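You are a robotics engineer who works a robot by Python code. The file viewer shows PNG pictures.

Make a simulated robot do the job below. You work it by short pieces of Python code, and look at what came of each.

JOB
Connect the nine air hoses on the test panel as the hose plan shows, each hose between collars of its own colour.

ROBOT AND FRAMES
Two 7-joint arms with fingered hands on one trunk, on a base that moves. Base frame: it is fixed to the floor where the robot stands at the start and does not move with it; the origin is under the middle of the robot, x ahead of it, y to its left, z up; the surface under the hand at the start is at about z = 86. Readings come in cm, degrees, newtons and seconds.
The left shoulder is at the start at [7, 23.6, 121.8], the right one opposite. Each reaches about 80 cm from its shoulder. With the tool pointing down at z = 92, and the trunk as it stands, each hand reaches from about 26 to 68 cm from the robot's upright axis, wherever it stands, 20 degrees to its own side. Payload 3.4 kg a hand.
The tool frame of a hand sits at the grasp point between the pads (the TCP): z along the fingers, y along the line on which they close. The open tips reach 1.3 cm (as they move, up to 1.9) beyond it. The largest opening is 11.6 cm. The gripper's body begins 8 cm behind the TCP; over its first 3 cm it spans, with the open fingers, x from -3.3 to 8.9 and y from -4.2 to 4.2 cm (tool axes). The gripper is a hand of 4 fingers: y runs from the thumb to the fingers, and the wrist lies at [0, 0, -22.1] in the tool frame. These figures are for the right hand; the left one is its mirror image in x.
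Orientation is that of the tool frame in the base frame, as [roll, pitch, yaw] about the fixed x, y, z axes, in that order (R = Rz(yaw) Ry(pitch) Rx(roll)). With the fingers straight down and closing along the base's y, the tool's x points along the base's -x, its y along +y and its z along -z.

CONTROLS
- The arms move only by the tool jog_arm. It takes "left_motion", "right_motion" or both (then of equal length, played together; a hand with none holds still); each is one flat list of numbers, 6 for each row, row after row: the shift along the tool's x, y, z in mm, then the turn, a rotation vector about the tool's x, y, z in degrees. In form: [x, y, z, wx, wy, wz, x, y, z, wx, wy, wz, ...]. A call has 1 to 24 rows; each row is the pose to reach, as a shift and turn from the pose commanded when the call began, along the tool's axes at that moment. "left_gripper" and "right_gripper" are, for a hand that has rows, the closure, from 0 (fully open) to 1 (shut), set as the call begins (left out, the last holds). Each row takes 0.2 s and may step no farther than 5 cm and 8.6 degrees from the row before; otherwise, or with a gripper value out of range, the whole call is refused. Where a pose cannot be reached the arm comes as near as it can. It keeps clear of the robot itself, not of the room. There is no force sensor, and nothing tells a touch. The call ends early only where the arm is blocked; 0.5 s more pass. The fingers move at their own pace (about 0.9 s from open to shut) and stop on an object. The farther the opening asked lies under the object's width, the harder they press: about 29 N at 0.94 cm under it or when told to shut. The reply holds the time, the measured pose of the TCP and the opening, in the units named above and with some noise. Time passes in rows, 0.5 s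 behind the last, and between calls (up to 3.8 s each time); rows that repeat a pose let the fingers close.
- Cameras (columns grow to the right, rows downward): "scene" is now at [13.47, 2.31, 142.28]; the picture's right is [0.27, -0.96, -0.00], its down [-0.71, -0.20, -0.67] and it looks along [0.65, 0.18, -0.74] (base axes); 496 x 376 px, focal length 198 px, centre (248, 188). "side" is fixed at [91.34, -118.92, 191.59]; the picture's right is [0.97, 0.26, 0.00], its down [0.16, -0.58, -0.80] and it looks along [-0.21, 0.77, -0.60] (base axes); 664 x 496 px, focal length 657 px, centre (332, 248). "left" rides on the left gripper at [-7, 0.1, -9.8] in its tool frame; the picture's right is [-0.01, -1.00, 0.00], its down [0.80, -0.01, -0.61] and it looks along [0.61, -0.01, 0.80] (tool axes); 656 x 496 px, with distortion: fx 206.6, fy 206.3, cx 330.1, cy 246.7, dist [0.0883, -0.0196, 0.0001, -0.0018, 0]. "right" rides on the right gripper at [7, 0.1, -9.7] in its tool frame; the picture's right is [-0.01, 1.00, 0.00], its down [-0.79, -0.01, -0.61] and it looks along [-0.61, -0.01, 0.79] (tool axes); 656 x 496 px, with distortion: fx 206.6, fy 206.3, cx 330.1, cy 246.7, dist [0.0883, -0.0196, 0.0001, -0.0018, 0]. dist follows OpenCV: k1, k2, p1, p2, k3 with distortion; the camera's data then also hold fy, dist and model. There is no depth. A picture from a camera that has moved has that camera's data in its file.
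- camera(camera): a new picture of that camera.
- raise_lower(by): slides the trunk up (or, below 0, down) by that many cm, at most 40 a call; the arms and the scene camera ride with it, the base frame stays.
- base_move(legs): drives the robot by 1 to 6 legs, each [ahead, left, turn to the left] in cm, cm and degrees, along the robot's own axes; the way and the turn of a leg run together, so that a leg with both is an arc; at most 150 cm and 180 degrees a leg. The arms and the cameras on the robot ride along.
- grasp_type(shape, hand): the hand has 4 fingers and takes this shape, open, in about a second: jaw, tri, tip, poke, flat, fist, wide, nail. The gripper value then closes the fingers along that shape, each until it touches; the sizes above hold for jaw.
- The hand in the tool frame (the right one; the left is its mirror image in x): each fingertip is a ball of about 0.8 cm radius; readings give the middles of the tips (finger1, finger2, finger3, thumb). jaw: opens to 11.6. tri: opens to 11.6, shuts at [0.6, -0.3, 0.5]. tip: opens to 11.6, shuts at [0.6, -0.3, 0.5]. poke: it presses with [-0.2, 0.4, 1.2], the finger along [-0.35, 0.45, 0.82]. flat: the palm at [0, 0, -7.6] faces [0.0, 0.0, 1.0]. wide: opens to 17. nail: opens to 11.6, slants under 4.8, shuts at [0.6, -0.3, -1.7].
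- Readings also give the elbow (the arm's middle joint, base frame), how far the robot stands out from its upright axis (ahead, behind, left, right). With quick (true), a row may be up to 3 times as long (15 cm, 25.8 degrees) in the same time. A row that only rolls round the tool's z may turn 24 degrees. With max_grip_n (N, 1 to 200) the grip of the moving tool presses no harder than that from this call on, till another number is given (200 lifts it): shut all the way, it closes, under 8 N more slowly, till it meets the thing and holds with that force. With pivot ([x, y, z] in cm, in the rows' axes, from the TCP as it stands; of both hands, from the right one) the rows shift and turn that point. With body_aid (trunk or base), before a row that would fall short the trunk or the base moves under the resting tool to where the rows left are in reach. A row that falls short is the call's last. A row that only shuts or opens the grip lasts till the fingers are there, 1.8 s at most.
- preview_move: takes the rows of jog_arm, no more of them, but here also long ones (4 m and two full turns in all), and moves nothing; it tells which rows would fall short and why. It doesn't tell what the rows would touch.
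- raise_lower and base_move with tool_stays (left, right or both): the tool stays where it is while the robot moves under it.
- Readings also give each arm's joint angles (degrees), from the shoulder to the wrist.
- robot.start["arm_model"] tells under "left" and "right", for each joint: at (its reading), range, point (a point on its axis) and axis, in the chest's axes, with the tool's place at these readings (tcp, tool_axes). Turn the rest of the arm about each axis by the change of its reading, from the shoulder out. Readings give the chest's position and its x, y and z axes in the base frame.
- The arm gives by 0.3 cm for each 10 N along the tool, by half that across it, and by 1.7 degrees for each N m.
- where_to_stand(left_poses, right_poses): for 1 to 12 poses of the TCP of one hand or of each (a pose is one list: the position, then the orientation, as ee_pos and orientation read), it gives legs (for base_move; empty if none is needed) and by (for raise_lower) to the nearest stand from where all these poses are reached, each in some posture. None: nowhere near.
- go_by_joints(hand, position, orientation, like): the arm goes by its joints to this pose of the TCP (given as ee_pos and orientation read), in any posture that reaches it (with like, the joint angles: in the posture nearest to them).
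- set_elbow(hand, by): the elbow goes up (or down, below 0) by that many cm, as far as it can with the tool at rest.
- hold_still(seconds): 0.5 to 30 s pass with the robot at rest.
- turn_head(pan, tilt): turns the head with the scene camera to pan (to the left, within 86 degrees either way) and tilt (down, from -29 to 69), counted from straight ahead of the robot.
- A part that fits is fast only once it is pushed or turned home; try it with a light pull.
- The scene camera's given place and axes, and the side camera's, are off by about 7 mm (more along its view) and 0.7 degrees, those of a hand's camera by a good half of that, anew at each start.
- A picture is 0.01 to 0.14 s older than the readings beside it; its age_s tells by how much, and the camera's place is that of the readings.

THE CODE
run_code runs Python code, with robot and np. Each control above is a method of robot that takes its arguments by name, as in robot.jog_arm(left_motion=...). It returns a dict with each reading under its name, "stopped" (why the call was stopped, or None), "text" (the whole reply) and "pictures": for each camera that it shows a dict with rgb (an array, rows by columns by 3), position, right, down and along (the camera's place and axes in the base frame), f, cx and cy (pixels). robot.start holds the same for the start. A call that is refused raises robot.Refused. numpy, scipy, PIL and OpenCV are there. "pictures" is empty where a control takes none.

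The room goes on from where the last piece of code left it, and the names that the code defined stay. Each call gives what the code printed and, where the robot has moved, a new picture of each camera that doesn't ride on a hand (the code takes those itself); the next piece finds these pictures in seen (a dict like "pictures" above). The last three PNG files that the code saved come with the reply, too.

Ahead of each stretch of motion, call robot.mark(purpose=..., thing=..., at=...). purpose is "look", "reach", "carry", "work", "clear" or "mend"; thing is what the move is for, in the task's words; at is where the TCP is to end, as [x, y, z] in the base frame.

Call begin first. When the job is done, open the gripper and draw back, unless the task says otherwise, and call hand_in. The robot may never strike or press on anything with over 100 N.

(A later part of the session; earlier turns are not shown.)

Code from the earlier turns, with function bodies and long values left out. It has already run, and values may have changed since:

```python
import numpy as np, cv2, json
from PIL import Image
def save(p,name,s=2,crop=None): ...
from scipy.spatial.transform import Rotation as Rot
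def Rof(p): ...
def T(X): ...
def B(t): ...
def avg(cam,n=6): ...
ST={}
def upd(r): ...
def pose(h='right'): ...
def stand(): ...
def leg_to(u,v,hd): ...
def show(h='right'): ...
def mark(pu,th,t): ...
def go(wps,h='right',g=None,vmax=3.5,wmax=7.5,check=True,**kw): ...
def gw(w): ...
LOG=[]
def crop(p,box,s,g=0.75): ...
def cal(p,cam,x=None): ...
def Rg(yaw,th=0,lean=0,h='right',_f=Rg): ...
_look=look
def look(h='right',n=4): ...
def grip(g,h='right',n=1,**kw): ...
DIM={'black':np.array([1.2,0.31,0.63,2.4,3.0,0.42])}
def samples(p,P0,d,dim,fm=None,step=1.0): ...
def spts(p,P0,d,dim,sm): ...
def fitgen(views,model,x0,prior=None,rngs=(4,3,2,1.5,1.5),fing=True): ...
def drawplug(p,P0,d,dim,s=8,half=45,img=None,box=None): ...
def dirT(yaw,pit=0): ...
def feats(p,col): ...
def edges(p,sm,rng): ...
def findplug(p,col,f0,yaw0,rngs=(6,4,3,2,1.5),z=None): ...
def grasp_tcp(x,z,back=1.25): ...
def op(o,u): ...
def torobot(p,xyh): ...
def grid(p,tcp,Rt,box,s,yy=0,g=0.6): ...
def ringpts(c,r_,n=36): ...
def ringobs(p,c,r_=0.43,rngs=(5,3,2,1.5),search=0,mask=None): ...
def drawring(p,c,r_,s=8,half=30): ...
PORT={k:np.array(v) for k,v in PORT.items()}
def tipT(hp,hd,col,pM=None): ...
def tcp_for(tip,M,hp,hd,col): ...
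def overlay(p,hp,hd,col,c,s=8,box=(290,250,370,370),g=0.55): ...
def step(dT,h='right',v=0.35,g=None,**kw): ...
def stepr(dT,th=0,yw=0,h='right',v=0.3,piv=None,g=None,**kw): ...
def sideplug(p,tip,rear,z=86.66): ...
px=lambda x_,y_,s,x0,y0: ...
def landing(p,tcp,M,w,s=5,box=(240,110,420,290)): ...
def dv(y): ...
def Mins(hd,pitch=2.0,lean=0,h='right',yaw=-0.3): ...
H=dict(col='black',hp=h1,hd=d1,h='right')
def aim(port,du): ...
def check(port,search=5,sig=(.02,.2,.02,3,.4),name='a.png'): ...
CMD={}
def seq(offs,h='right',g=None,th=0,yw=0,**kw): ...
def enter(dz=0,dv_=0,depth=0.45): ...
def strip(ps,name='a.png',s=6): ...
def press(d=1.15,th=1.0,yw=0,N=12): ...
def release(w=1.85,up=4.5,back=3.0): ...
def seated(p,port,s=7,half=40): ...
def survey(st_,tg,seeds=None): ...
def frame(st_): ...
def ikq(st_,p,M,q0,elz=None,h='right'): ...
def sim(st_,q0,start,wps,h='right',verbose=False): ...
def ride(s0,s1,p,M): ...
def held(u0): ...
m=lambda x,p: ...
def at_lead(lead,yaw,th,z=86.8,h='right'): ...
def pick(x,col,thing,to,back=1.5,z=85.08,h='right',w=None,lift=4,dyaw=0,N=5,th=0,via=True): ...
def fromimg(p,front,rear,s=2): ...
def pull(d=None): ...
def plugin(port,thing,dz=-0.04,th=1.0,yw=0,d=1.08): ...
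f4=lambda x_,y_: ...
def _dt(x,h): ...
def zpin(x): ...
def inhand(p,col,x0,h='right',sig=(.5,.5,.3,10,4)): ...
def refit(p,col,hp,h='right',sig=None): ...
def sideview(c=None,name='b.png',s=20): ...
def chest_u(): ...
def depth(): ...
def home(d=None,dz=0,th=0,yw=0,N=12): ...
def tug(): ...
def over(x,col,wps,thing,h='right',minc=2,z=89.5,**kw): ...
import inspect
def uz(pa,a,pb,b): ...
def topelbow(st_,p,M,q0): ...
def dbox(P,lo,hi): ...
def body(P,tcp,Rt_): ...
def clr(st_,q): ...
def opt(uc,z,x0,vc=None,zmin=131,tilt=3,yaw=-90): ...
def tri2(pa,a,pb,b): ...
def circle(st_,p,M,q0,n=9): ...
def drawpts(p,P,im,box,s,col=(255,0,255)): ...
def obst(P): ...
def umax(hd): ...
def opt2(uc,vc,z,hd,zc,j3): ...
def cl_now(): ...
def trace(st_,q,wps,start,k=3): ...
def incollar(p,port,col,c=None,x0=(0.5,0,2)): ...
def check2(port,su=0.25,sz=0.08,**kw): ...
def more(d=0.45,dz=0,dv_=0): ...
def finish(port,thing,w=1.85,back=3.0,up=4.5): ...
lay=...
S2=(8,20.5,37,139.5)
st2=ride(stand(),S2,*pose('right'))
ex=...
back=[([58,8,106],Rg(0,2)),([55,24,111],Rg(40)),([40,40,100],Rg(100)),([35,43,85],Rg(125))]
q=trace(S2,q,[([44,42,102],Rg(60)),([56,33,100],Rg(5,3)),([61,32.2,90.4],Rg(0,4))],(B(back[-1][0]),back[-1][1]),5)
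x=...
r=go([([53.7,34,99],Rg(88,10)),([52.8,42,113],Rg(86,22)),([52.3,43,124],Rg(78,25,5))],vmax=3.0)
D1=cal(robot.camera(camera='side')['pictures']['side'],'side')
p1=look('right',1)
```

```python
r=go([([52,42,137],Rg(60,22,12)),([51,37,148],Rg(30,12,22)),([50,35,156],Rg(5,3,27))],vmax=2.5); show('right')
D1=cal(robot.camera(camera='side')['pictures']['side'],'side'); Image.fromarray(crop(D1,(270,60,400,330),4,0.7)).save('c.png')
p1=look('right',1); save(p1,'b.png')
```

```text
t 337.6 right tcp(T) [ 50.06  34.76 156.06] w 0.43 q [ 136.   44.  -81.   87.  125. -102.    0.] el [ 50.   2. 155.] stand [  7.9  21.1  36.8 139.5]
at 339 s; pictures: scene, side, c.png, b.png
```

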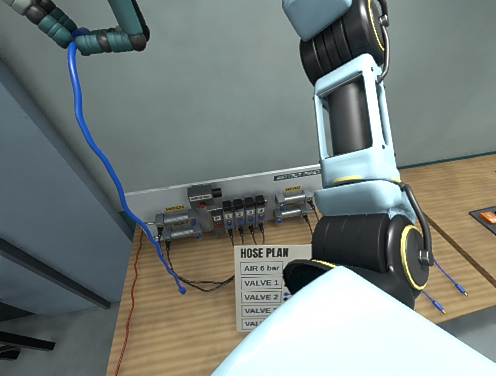

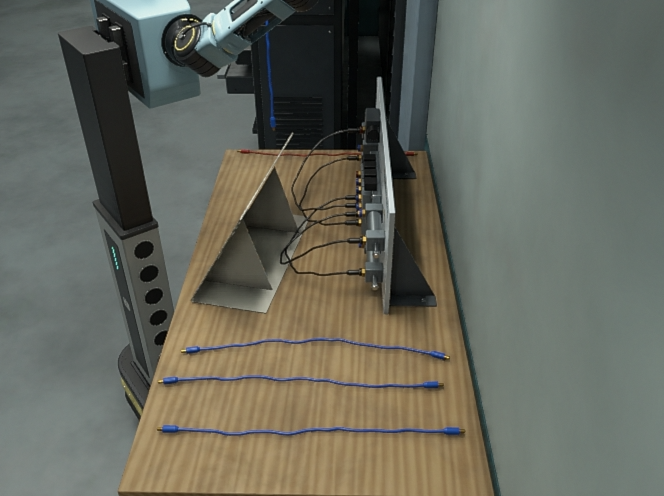

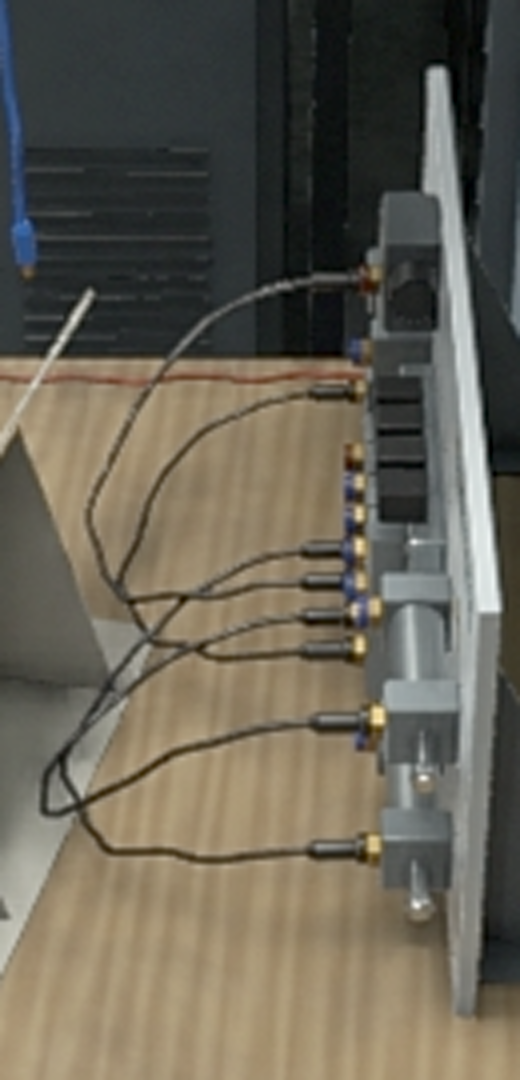

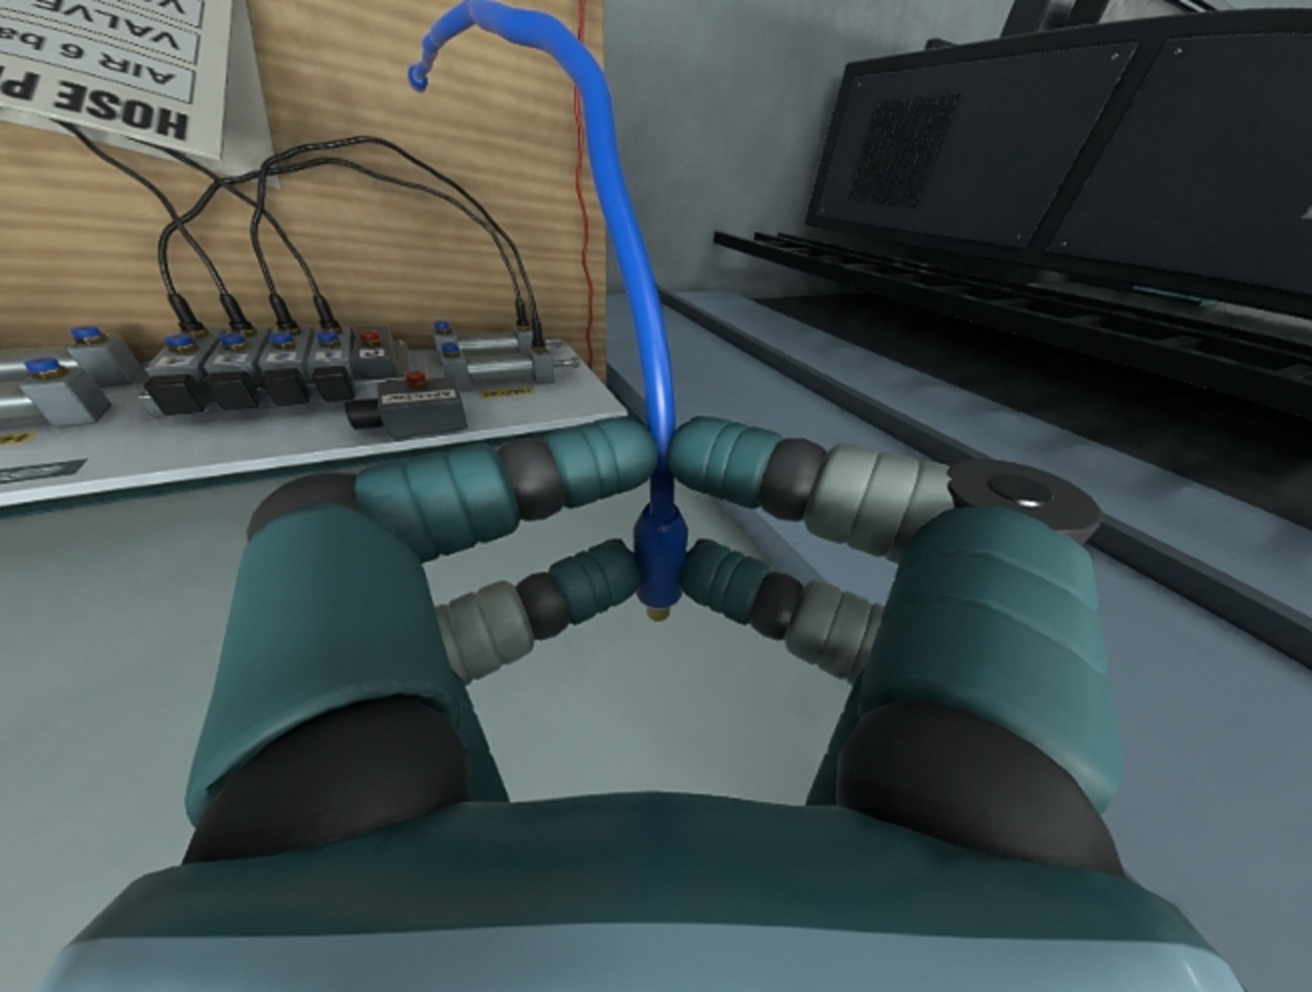

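```python
p1=look('right',3); hp,hd,i1=inhand(p1,'blue',H['hp'],'right'); H.update(hp=hp,hd=hd); Image.fromarray(i1).save('c.png')
PORT['V4b']=np.array([63.9,6.9,97.85]); H['M']=Mins(H['hd'],1.5)
lay=[([43,34,150],Rg(-30,-8,22)),([41.5,33,141],Rg(-50,-10,15)),([50,28,131],Rg(-60,-6,8)),([56.5,18,119],Rg(-58,0,3)),([57.8,9,108],Rg(-28,2,0)),(aim('V4b',-2.3)+[0,0,3.5],H['M']),(aim('V4b',-1.9)+[0,0,0.6],H['M']),(aim('V4b',-1.3),H['M'])]
q=trace(stand(),np.array(ST['right_joint angles']),lay,pose('right'),3)
```

```text
inhand [-2.7   0.13 -1.46 -1.58 -4.42] rms 0.28
hand yaw,tilt [1.27 5.92]
[ 49.  35. 156.] [ 136.   43.  -82.   87.  125. -101.    5.] 0.0 [ 49.   2. 156.] {'panel': 37.3, 'gus': 48.3, 'wall': 32.7, 'sign': 25.9}
[ 44.  34. 152.] [140.  46. -85. 102. 127. -96.  36.] 0.0 [ 49.   0. 156.] {'panel': 37.6, 'gus': 48.2, 'wall': 33.3, 'sign': 25.9}
[ 42.  33. 144.] [140.  49. -92. 119. 126. -89.  64.] 0.0 [ 49.  -1. 155.] {'panel': 37.0, 'gus': 46.8, 'wall': 32.9, 'sign': 25.9}
[ 45.  31. 136.] [ 136.   57. -101.  127.  118.  -86.   72.] 0.0 [ 50.  -3. 152.] {'panel': 33.7, 'gus': 42.9, 'wall': 31.7, 'sign': 25.8}
[ 52.  26. 128.] [ 129.   68. -110.  128.  107.  -87.   64.] 0.0 [ 50.  -7. 147.] {'panel': 24.5, 'gus': 37.2, 'wall': 31.5, 'sign': 22.7}
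[ 56.  20. 121.] [ 124.   80. -118.  129.   95.  -88.   52.] 0.0 [ 49. -11. 142.] {'panel': 16.2, 'gus': 33.3, 'wall': 28.4, 'sign': 16.5}
[ 57.  13. 113.] [ 117.   95. -124.  129.   82.  -85.   25.] 0.0 [ 45. -15. 138.] {'panel': 8.3, 'gus': 30.4, 'wall': 26.9, 'sign': 10.1}
[ 58.   8. 106.] [ 110.  100. -131.  126.   71.  -75.   -2.] 0.0 [ 42. -17. 137.] {'panel': 3.0, 'gus': 23.7, 'wall': 27.0, 'sign': 4.5}
[ 58.   7. 100.] [ 104.   98. -138.  122.   62.  -60.  -21.] 0.0 [ 43. -16. 137.] {'panel': 3.6, 'gus': 21.5, 'wall': 28.1, 'sign': 4.7}
[59.  7. 96.] [ 100.   89. -143.  115.   62.  -50.  -17.] 0.0 [ 46. -14. 138.] {'panel': 2.6, 'gus': 21.0, 'wall': 27.1, 'sign': 6.6}
at 340 s; pictures: c.png
```

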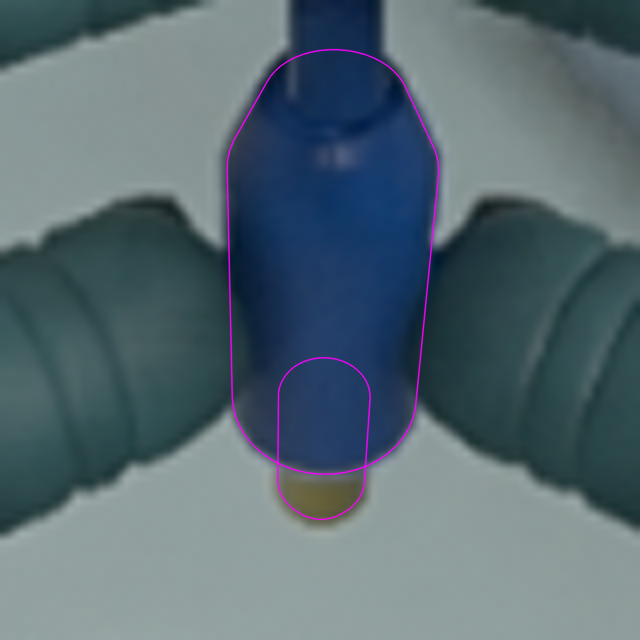

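```python
print(DIM)
Image.fromarray(np.hstack([crop(p_,(300,235,360,325),8,0.5) for p_ in (H['view'],H['ref'],p1)])).save('a.png')
```

```text
{'black': array([1.21, 0.33, 0.66, 2.42, 3.  , 0.44]), 'blue': array([1.21, 0.33, 0.66, 2.42, 3.  , 0.44]), 'red': array([1.21, 0.33, 0.66, 2.42, 3.  , 0.44])}
at 340 s; pictures: a.png
```

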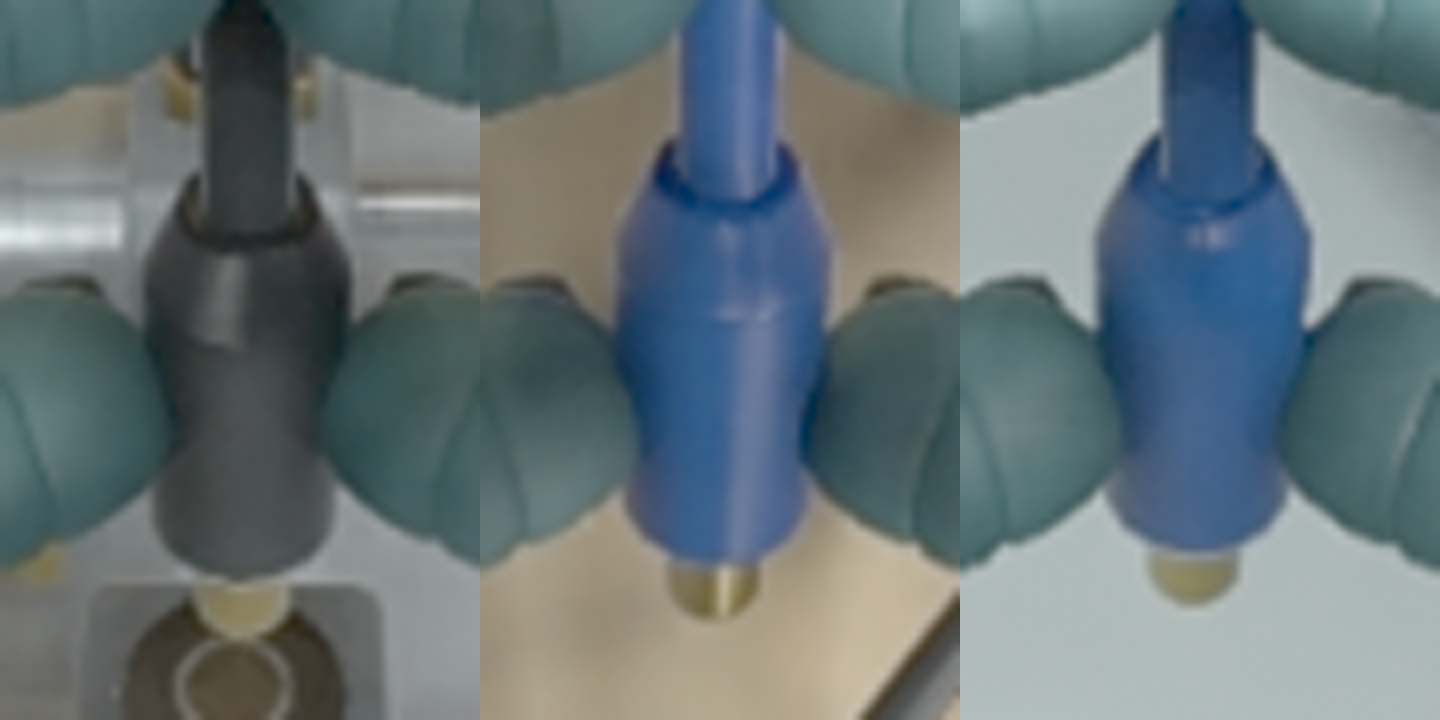

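```python
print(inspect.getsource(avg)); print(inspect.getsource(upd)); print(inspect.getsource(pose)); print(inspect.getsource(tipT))
Lr=[p_ for p_ in LOG if p_['h']=='right']
off=np.array([p_['Rt'].T@(np.array(p_['position'])-p_['tcp']) for p_ in Lr]); print(len(off),np.median(off,0),off.std(0))
Rm=Rot.from_matrix([p_['Rt'].T@(lambda s:s[0]@s[2])(np.linalg.svd(Rof(p_))) for p_ in Lr]); print(np.degrees((Rm.mean().inv()*Rm).as_rotvec()).std(0))
r=robot.camera(camera='right'); print([k for k in r]); print(r['text'][:400])
```

```text
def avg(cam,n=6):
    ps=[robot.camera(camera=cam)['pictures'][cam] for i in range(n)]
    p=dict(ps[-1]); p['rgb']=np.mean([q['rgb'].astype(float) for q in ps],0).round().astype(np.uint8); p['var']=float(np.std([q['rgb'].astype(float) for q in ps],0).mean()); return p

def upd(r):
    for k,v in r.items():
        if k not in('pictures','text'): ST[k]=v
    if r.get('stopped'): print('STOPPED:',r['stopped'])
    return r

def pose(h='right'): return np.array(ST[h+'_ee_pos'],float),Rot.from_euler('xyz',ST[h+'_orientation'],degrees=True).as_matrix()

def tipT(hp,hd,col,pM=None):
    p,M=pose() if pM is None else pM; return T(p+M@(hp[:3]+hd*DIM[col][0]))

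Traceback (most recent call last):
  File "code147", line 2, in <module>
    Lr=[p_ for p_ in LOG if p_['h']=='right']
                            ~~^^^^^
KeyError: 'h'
at 340 s; pictures: none, as the robot has not moved
```

```python
Lr=[p_ for p_ in LOG if p_.get('h')=='right']
off=np.array([p_['Rt'].T@(np.array(p_['position'])-p_['tcp']) for p_ in Lr]); print(len(off),np.median(off,0),off.std(0))
orth=lambda M:(lambda s:s[0]@s[2])(np.linalg.svd(M))
Rm=Rot.from_matrix(np.array([p_['Rt'].T@orth(Rof(p_)) for p_ in Lr])); print(np.degrees((Rm.mean().inv()*Rm).as_rotvec()).std(0))
rs=[robot.camera(camera='right') for i in range(4)]; print([k for k in rs[0]]); print(rs[0]['text'][:500])
print([r_['pictures']['right']['position'] for r_ in rs])
```

```text
121 [ 6.96  0.1  -9.68] [0.09 0.09 0.08]
[0.08 0.09 0.08]
['stopped', 'text', 'taken', 'pictures']
taken
[array([ 34.13,  39.68, 164.34]), array([ 34.13,  39.68, 164.34]), array([ 34.13,  39.68, 164.34]), array([ 34.13,  39.68, 164.34])]
at 340 s; pictures: none, as the robot has not moved
```

```python
OFF=np.median(off,0); RM=Rm.mean().as_matrix()
def look(h='right',n=4):
    p=_look(h,n)
    if h=='right':
        p['Rt']=orth(Rof(p))@RM.T; p['tcp']=np.array(p['position'])-p['Rt']@OFF
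        ST['right_ee_pos']=p['tcp'].tolist(); ST['right_orientation']=Rot.from_matrix(p['Rt']).as_euler('xyz',degrees=True).tolist()
    c=cal(p,h); c['raw']=p; return c
def refresh(p_):
    p=dict(p_['raw']); p['Rt']=orth(Rof(p))@RM.T; p['tcp']=np.array(p['position'])-p['Rt']@OFF; c=cal(p,'right'); c['raw']=p; return c
inhand(refresh(H['view']),'black',[-3.4,0,-1.5,0,0]); inhand(refresh(H['ref']),'blue',[-3.1,0,-1.5,0,0])
p1=look('right',3); hp,hd,i1=inhand(p1,'blue',[-3.0,0,-1.5,0,0],'right'); H.update(hp=hp,hd=hd); Image.fromarray(i1).save('c.png')
```

```text
inhand [-3.2   0.11 -1.46 -0.75 -2.99] rms 0.18
inhand [-3.01  0.07 -1.5  -1.42 -1.26] rms 0.28
inhand [-2.91  0.06 -1.46 -1.72 -3.82] rms 0.26
at 340 s; pictures: c.png
```

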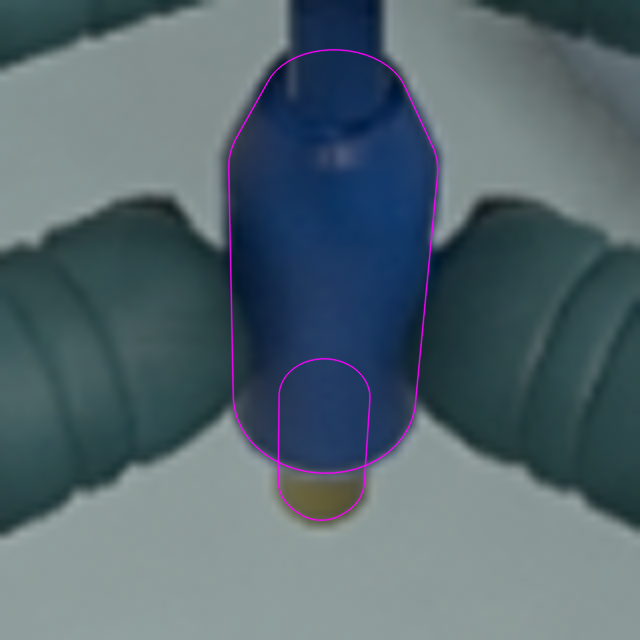

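```python
H['M']=Mins(H['hd'],1.5)
lay=[([43,34,150],Rg(-30,-8,22)),([41.5,33,141],Rg(-50,-10,15)),([50,28,131],Rg(-60,-6,8)),([56.8,18,119],Rg(-58,0,3)),([58,9,108],Rg(-28,2,0)),(aim('V4b',-2.0)+[0,0,3.5],H['M']),(aim('V4b',-1.7)+[0,0,0.6],H['M']),(aim('V4b',-1.3),H['M'])]
r=go(lay,vmax=3.0); show('right'); print(cl_now())
if r is not None: check('V4b'); save(H['view'],'b.png')
```

```text
hand yaw,tilt [1.42 5.32]
t 347.9 right tcp(T) [58.36  6.87 96.19] w 0.42 q [  86.   90. -129.  116.   62.  -50.  -17.] el [ 46. -14. 138.] stand [  7.9  21.1  36.8 139.6]
{'panel': 3.3, 'gus': 21.3, 'wall': 27.8, 'sign': 6.3}
inhand [-2.81  0.07 -1.44 -1.39 -4.74] rms 0.37
ring [63.9   6.83 97.7 ] r 0.457 w 1.0 tip [62.13  7.   97.86] tip-ring [-1.77  0.17  0.16] dir [ 1. -0.  0.]
at 348 s; pictures: scene, side, a.png, b.png
```

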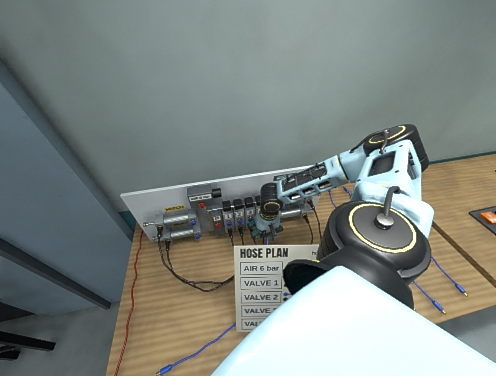

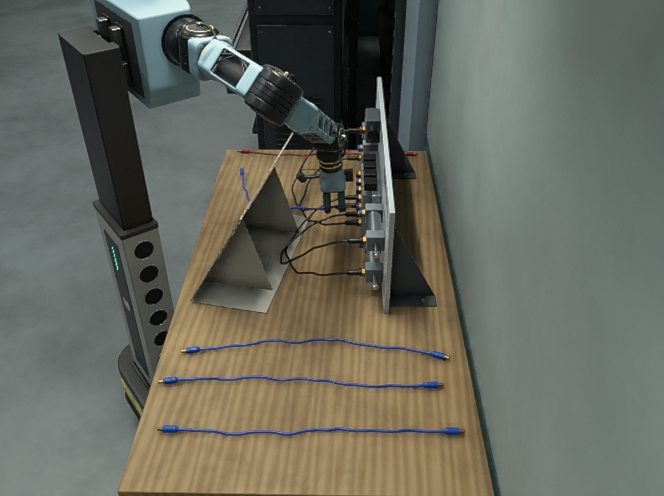

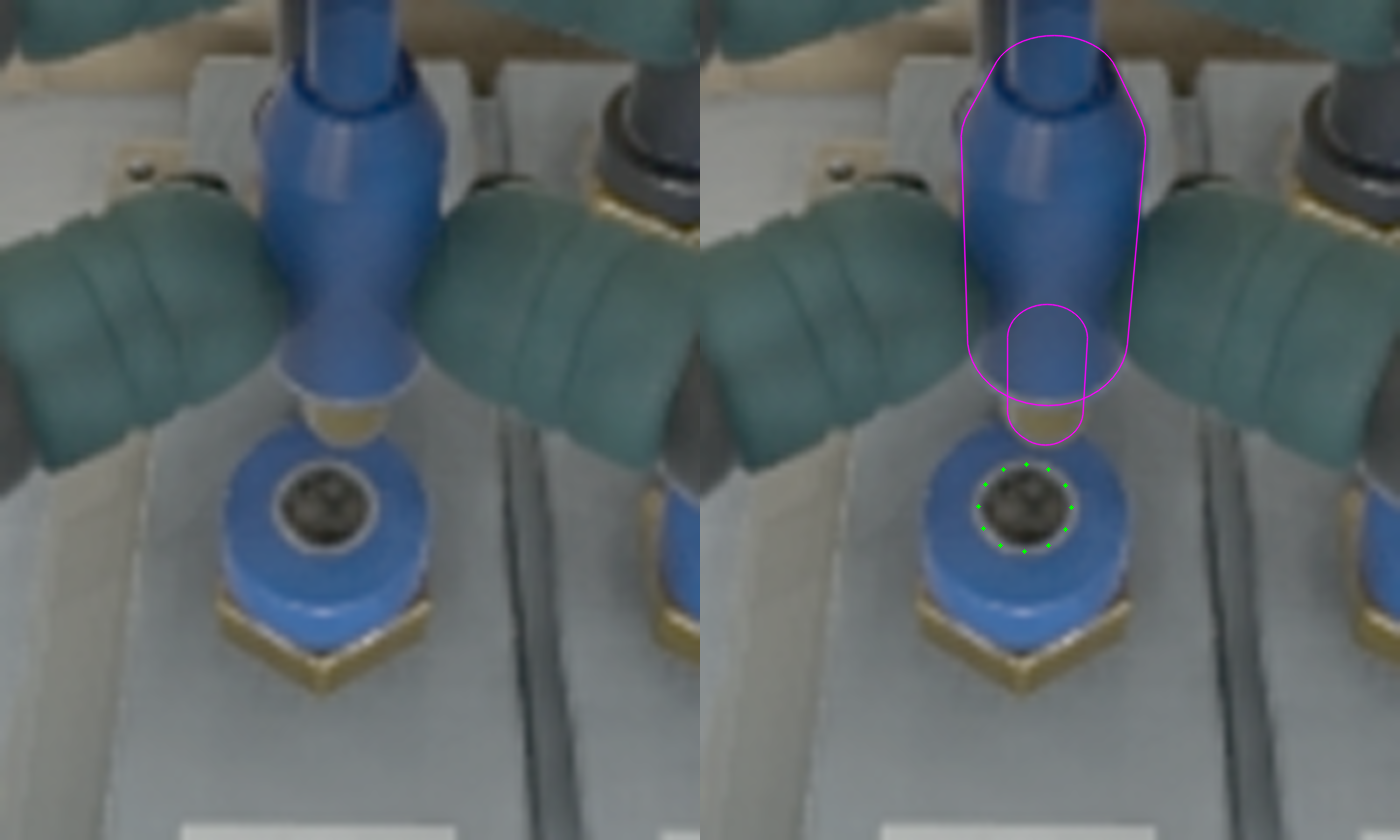

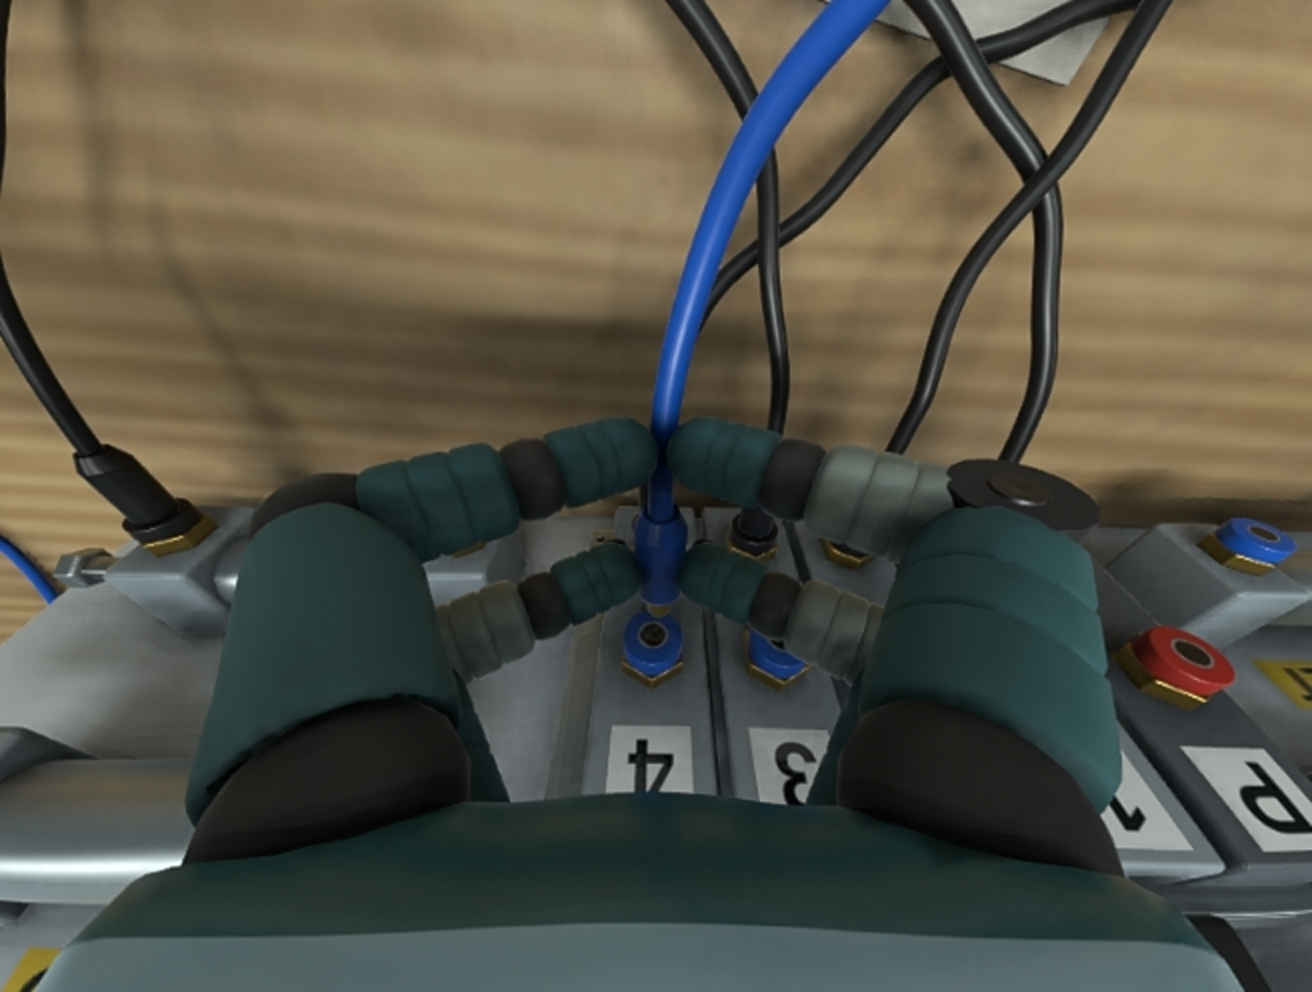

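```python
H['c']=H['c']+[-0.06,0,0.04]; H['cu']=chest_u()
mark('work','blue hose V4-BOLT: plug into valve 4 blue collar',aim('V4b',1.2))
enter(dz=0.0,depth=0.6); print(depth(),chest_u()-H['cu'])
strip([H['view'],H['v1']])
```

```text
lag [ 0.65 -0.09  0.14] sum [ 0.65 -0.09  0.14] rot [ 0.06 -0.18 -0.01] tcp [59.91  6.8  95.91]
-0.05769335687135424 -0.2905752632173213
at 349 s; pictures: scene, side, a.png
```

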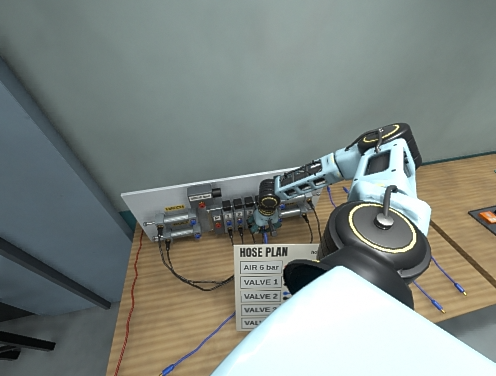

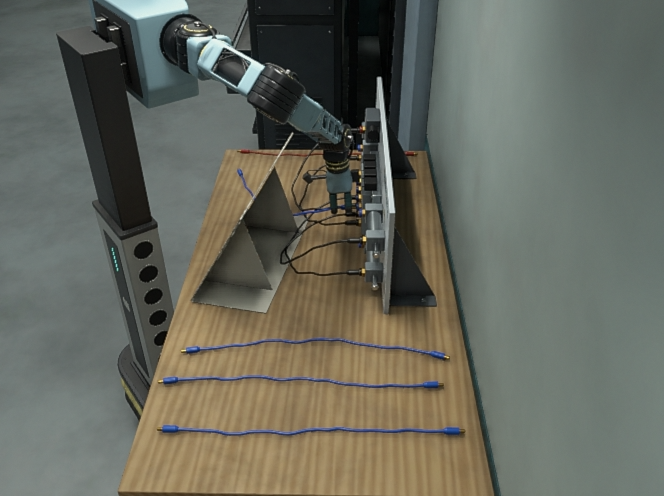

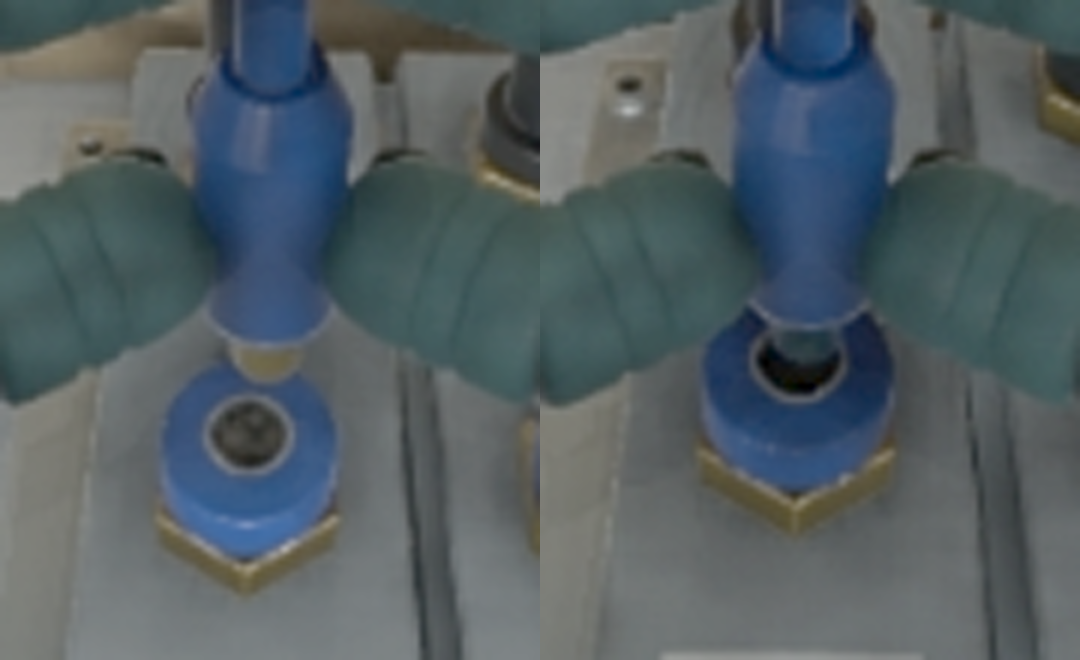

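```python
def check2(port,su=0.2,sz=0.15,sr=0.003,R0=0.446,name='a.png',search=5):
    h=H['h']; p=look(h,6); hp,hd=refit(p,H['col'],H['hp'],h); H['hp'],H['hd']=hp,hd
    c,r_,uv,w=ringobs(p,PORT[port],0.446,rngs=(2,1.5,1.5),search=search); o=T(p['position']); d=c-o; P_=PORT[port]
    a=np.array([d[0]/su,d[2]/sz,r_/sr*(w>0.8)]); b=np.array([(P_[0]-o[0])/su,(P_[2]-o[2])/sz,R0/sr*(w>0.8)]); s=a@b/(a@a); H['c']=o+s*d; H['view']=p
    t=tipT(hp,hd,H['col'],pose(h)); print('ring at fixed u',c,'r',round(r_,3),'w',round(w,2),'-> ring',H['c'],'tip-ring',t-H['c'],'dir',T(pose(h)[1]@hd))
    Image.fromarray(overlay(p,hp,hd,H['col'],H['c'],s=7,box=(280,245,380,365))).save(name)
mark('mend','blue hose V4-BOLT: line the pin up with valve 4 blue collar',T(pose('right')[0])+[-0.3,-0.1,0.3])
seq([[-0.4,0,0],[-0.8,-0.04,0.08],[-0.95,-0.08,0.2]],'right')
PORT['V4b']=np.array([63.6,6.83,97.92]); H['hp']=H['hp']+[0.25,0,0,0,0]
check2('V4b')
```

```text
lag [-0.86  0.06 -0.01] sum [-0.21 -0.03  0.13] rot [-0.03 -0.01 -0.07] tcp [59.82  6.69 96.16]
inhand [-2.7   0.23 -1.46  2.61 -4.58] rms 0.53
ring at fixed u [63.6   6.88 97.83] r 0.445 w 0.98 -> ring [63.62  6.88 97.82] tip-ring [-0.02  0.21 -0.09] dir [1.   0.07 0.01]
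at 350 s; pictures: scene, side, a.png
```

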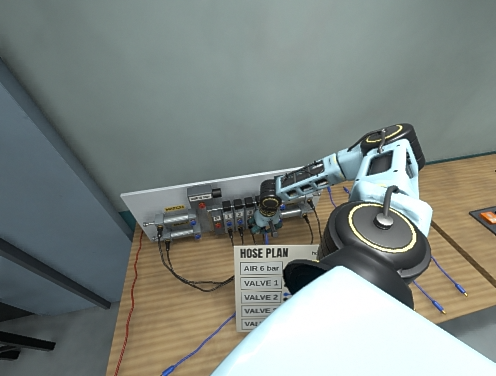

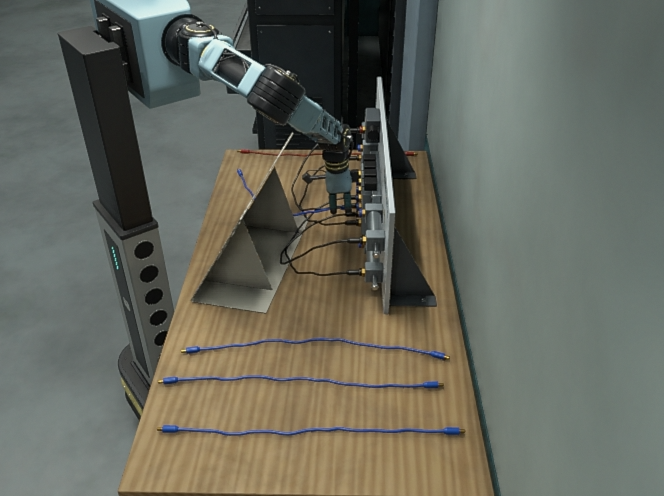

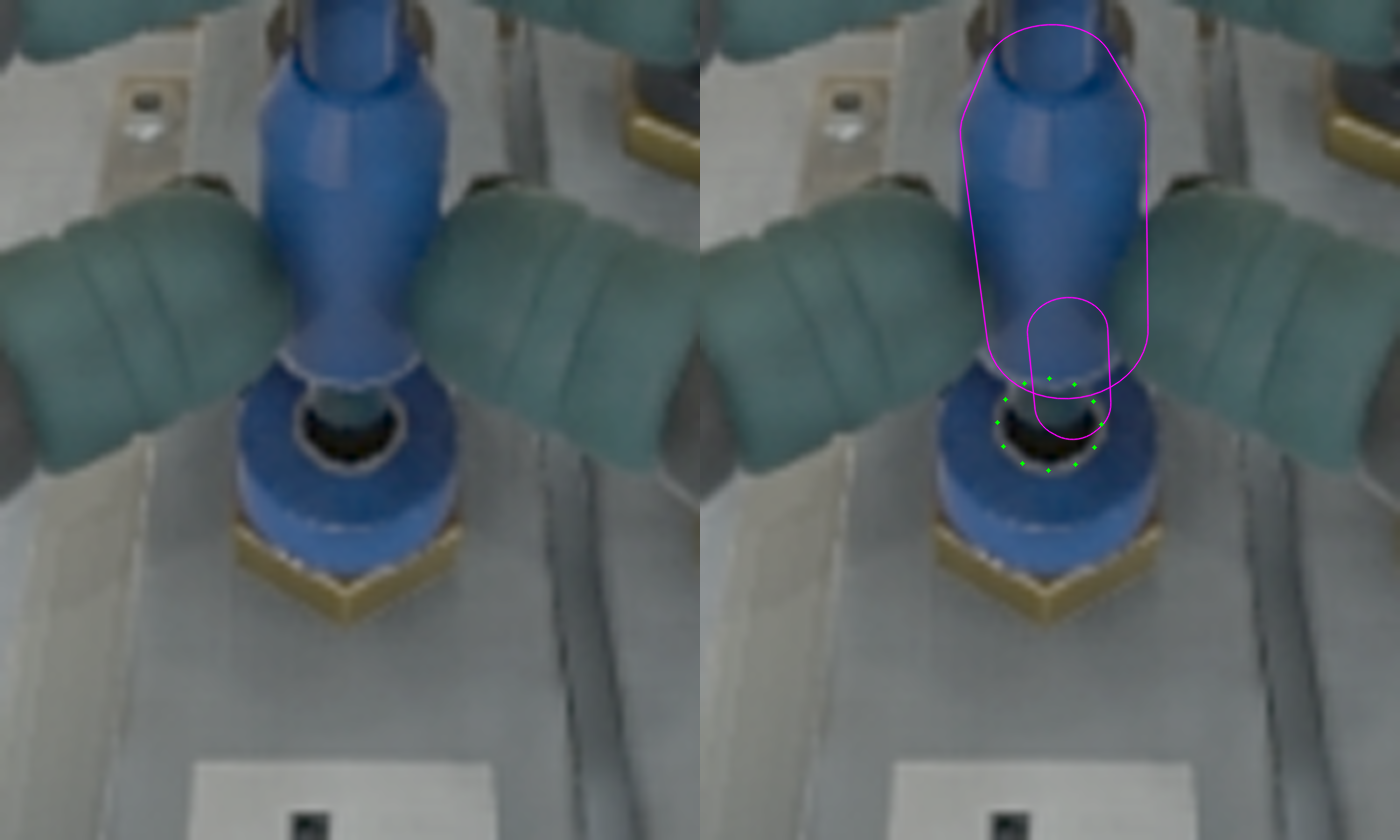

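```python
H['hp']=np.array([-2.57,0.07,-1.44,-1.2,-4.7]); H['hd']=_dt(H['hp'],'right'); print(depth())
H['cu']=chest_u(); CMD['lag']=np.zeros(3)
mark('work','blue hose V4-BOLT: plug into valve 4 blue collar',T(pose('right')[0])+[1.5,0,0.1])
seq([[0.05,0,0.1],[0.3,0,0.11],[0.55,0,0.11],[0.85,0,0.11]],'right'); H['v1']=look('right'); print(depth(),chest_u()-H['cu'])
strip([H['view'],H['v1']]); sideview()
```

```text
-0.14138624383156184
lag [ 0.33 -0.02 -0.09] sum [ 0.33 -0.02 -0.09] rot [0.01 0.01 0.23] tcp [60.36  6.73 96.21]
0.3686744083345346 -0.12105900843488726
at 351 s; pictures: scene, side, a.png, b.png
```

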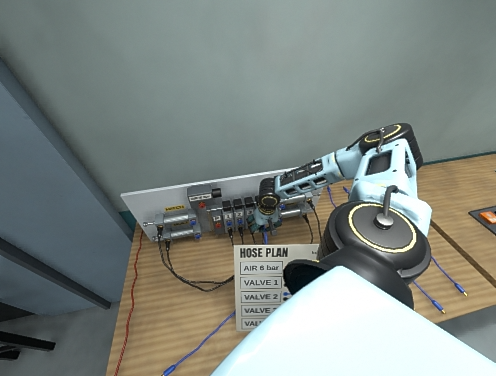

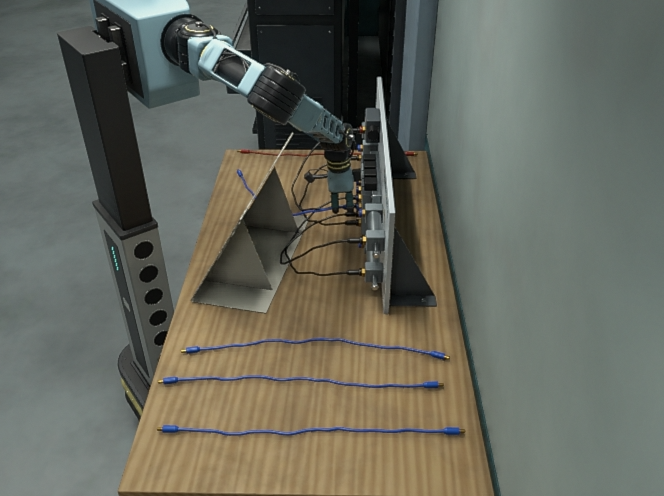

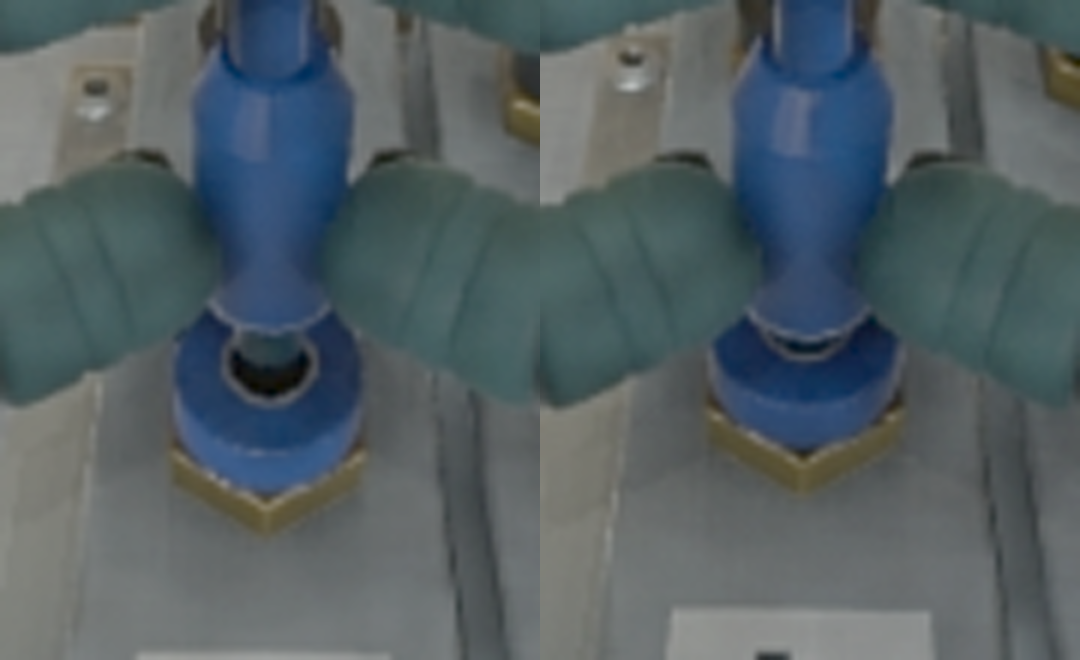

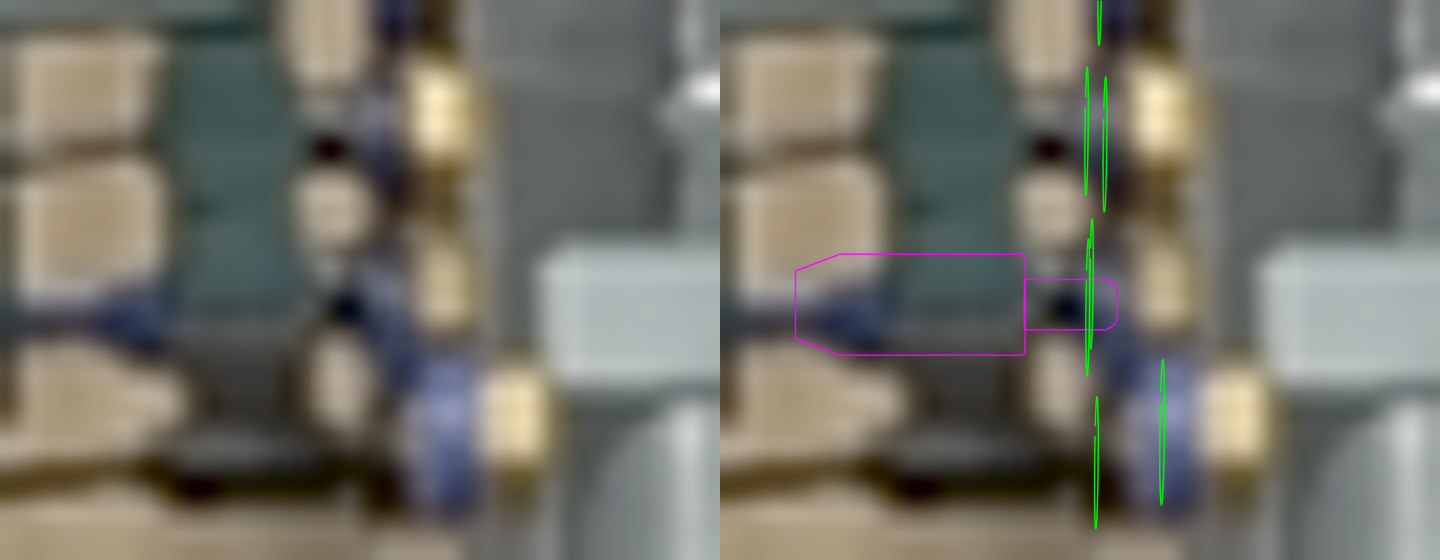

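```python
mark('mend','blue hose V4-BOLT: hold the plug farther back',T(pose('right')[0])+[-0.9,0,-0.25])
seq([[0.12,0,0],[0.12,0,0],[-0.1,0,-0.05],[-0.7,0,-0.18],[-1.05,0,-0.25]],'right',g=gw(1.75),max_grip_n=5)
a_=look('right'); strip([H['v1'],a_]); show('right')
```

```text
lag [-0.41  0.06  0.07] sum [-0.08  0.04 -0.01] rot [0.03 0.19 0.  ] tcp [59.71  6.71 95.93]
t 352.9 right tcp(T) [59.54  6.7  95.9 ] w 1.73 q [  85.   89. -127.  113.   64.  -50.  -20.] el [ 46. -14. 138.] stand [  7.9  21.1  36.8 139.6]
at 353 s; pictures: scene, side, a.png
```

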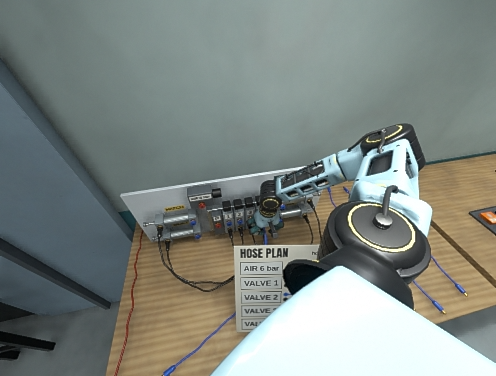

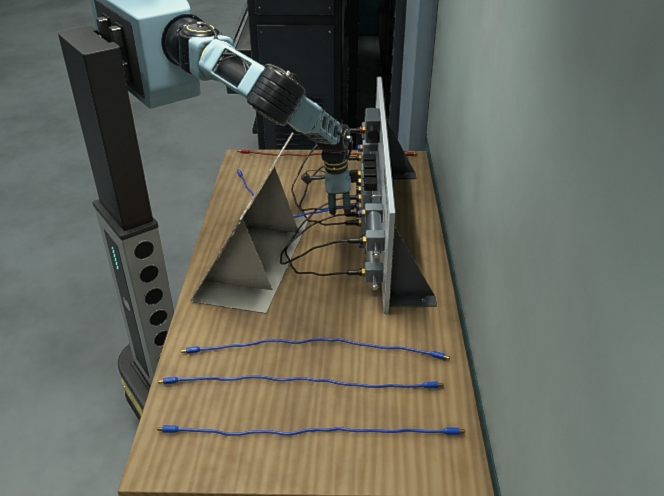

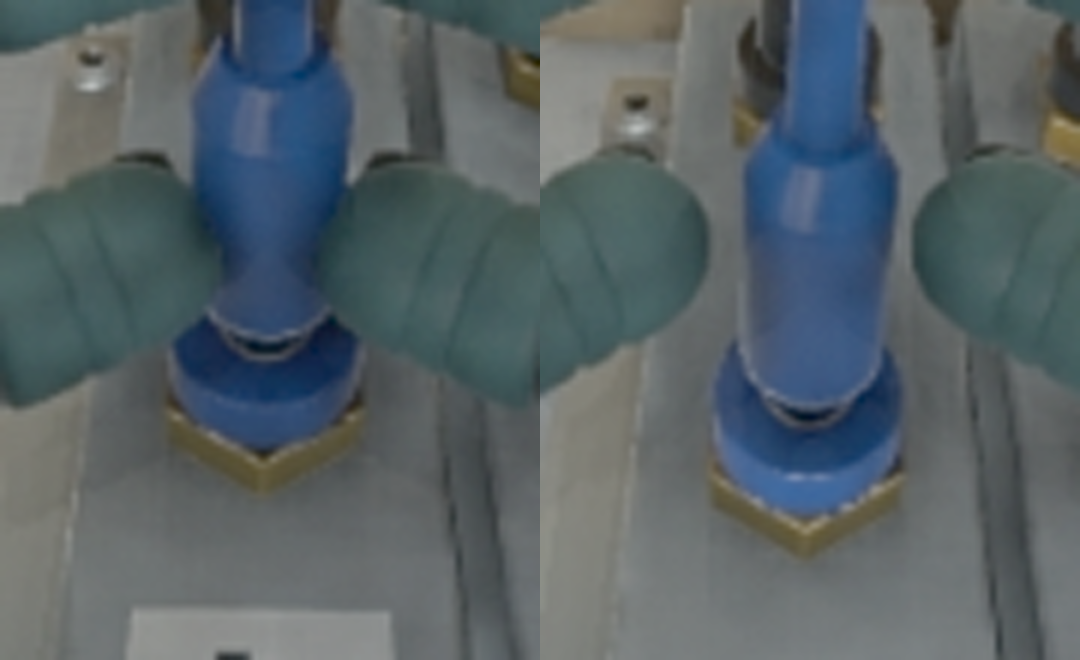

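```python
grip(1.0,'right',max_grip_n=5); H['v1']=look('right')
H['hp']=np.array([-3.45,0.05,-1.72,0,-2.0]); H['hd']=_dt(H['hp'],'right'); H['c']=H['c']+[depth()-0.45,0,0]
H['cu']=chest_u(); CMD['lag']=np.zeros(3)
mark('work','blue hose V4-BOLT: plug into valve 4 blue collar',T(pose('right')[0])+[0.75,0,0])
home(d=1.45,dz=0.05,th=-1.0); strip([H['v1'],H['v2']])
```

```text
lag [ 0.73 -0.01 -0.21] sum [ 0.73 -0.01 -0.21] rot [-0.01 -0.19 -0.17] tcp [60.2   6.69 96.23]
depth 1.16 trunk -0.38
at 356 s; pictures: scene, side, a.png
```

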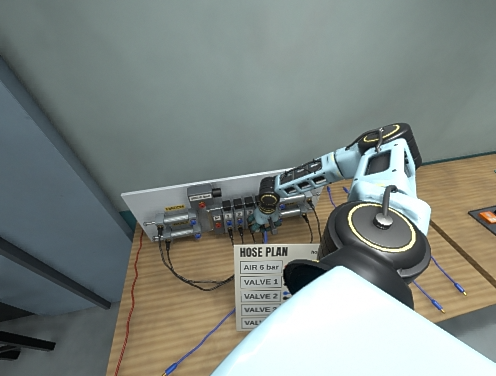

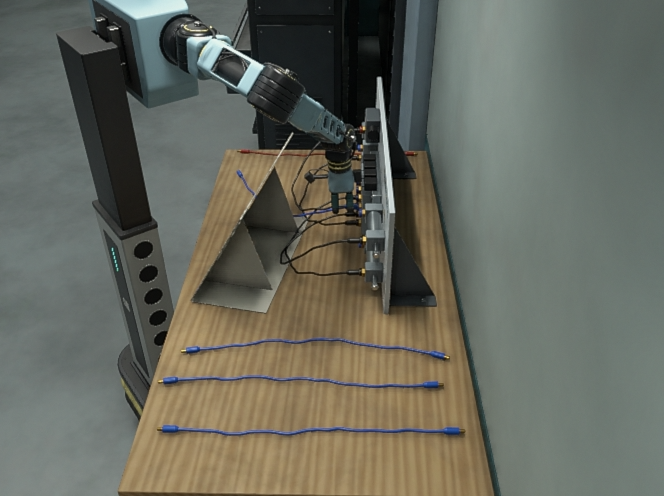

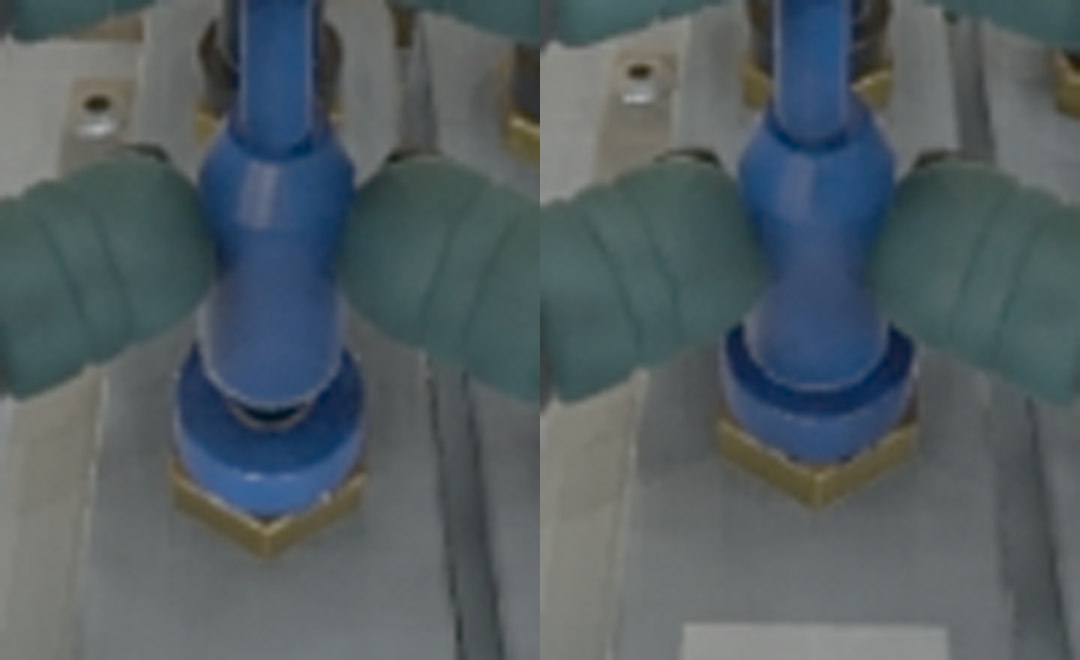

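```python
PORT['V4b']=np.array([63.55,6.85,97.9])
finish('V4b','blue hose V4-BOLT',w=1.8,back=2.0,up=4.0)
D16=cal(avg('side',10),'side'); Image.fromarray(crop(D16,(220,145,290,210),14,0.7)).save('c.png')
```

```text
lag [-1.15 -0.18  0.11] sum [-0.42 -0.19 -0.1 ] rot [-0.15  0.17 -0.06] tcp [60.1   6.81 96.05]
gave 0.08 trunk 0.14
True
t 359.0 right tcp(T) [ 57.69   6.52 100.21] w 1.82 q [  86.   98. -122.  122.   66.  -58.  -23.] el [ 43. -17. 138.] stand [  7.9  21.1  36.8 139.7]
at 359 s; pictures: scene, side, a.png, b.png, c.png
```

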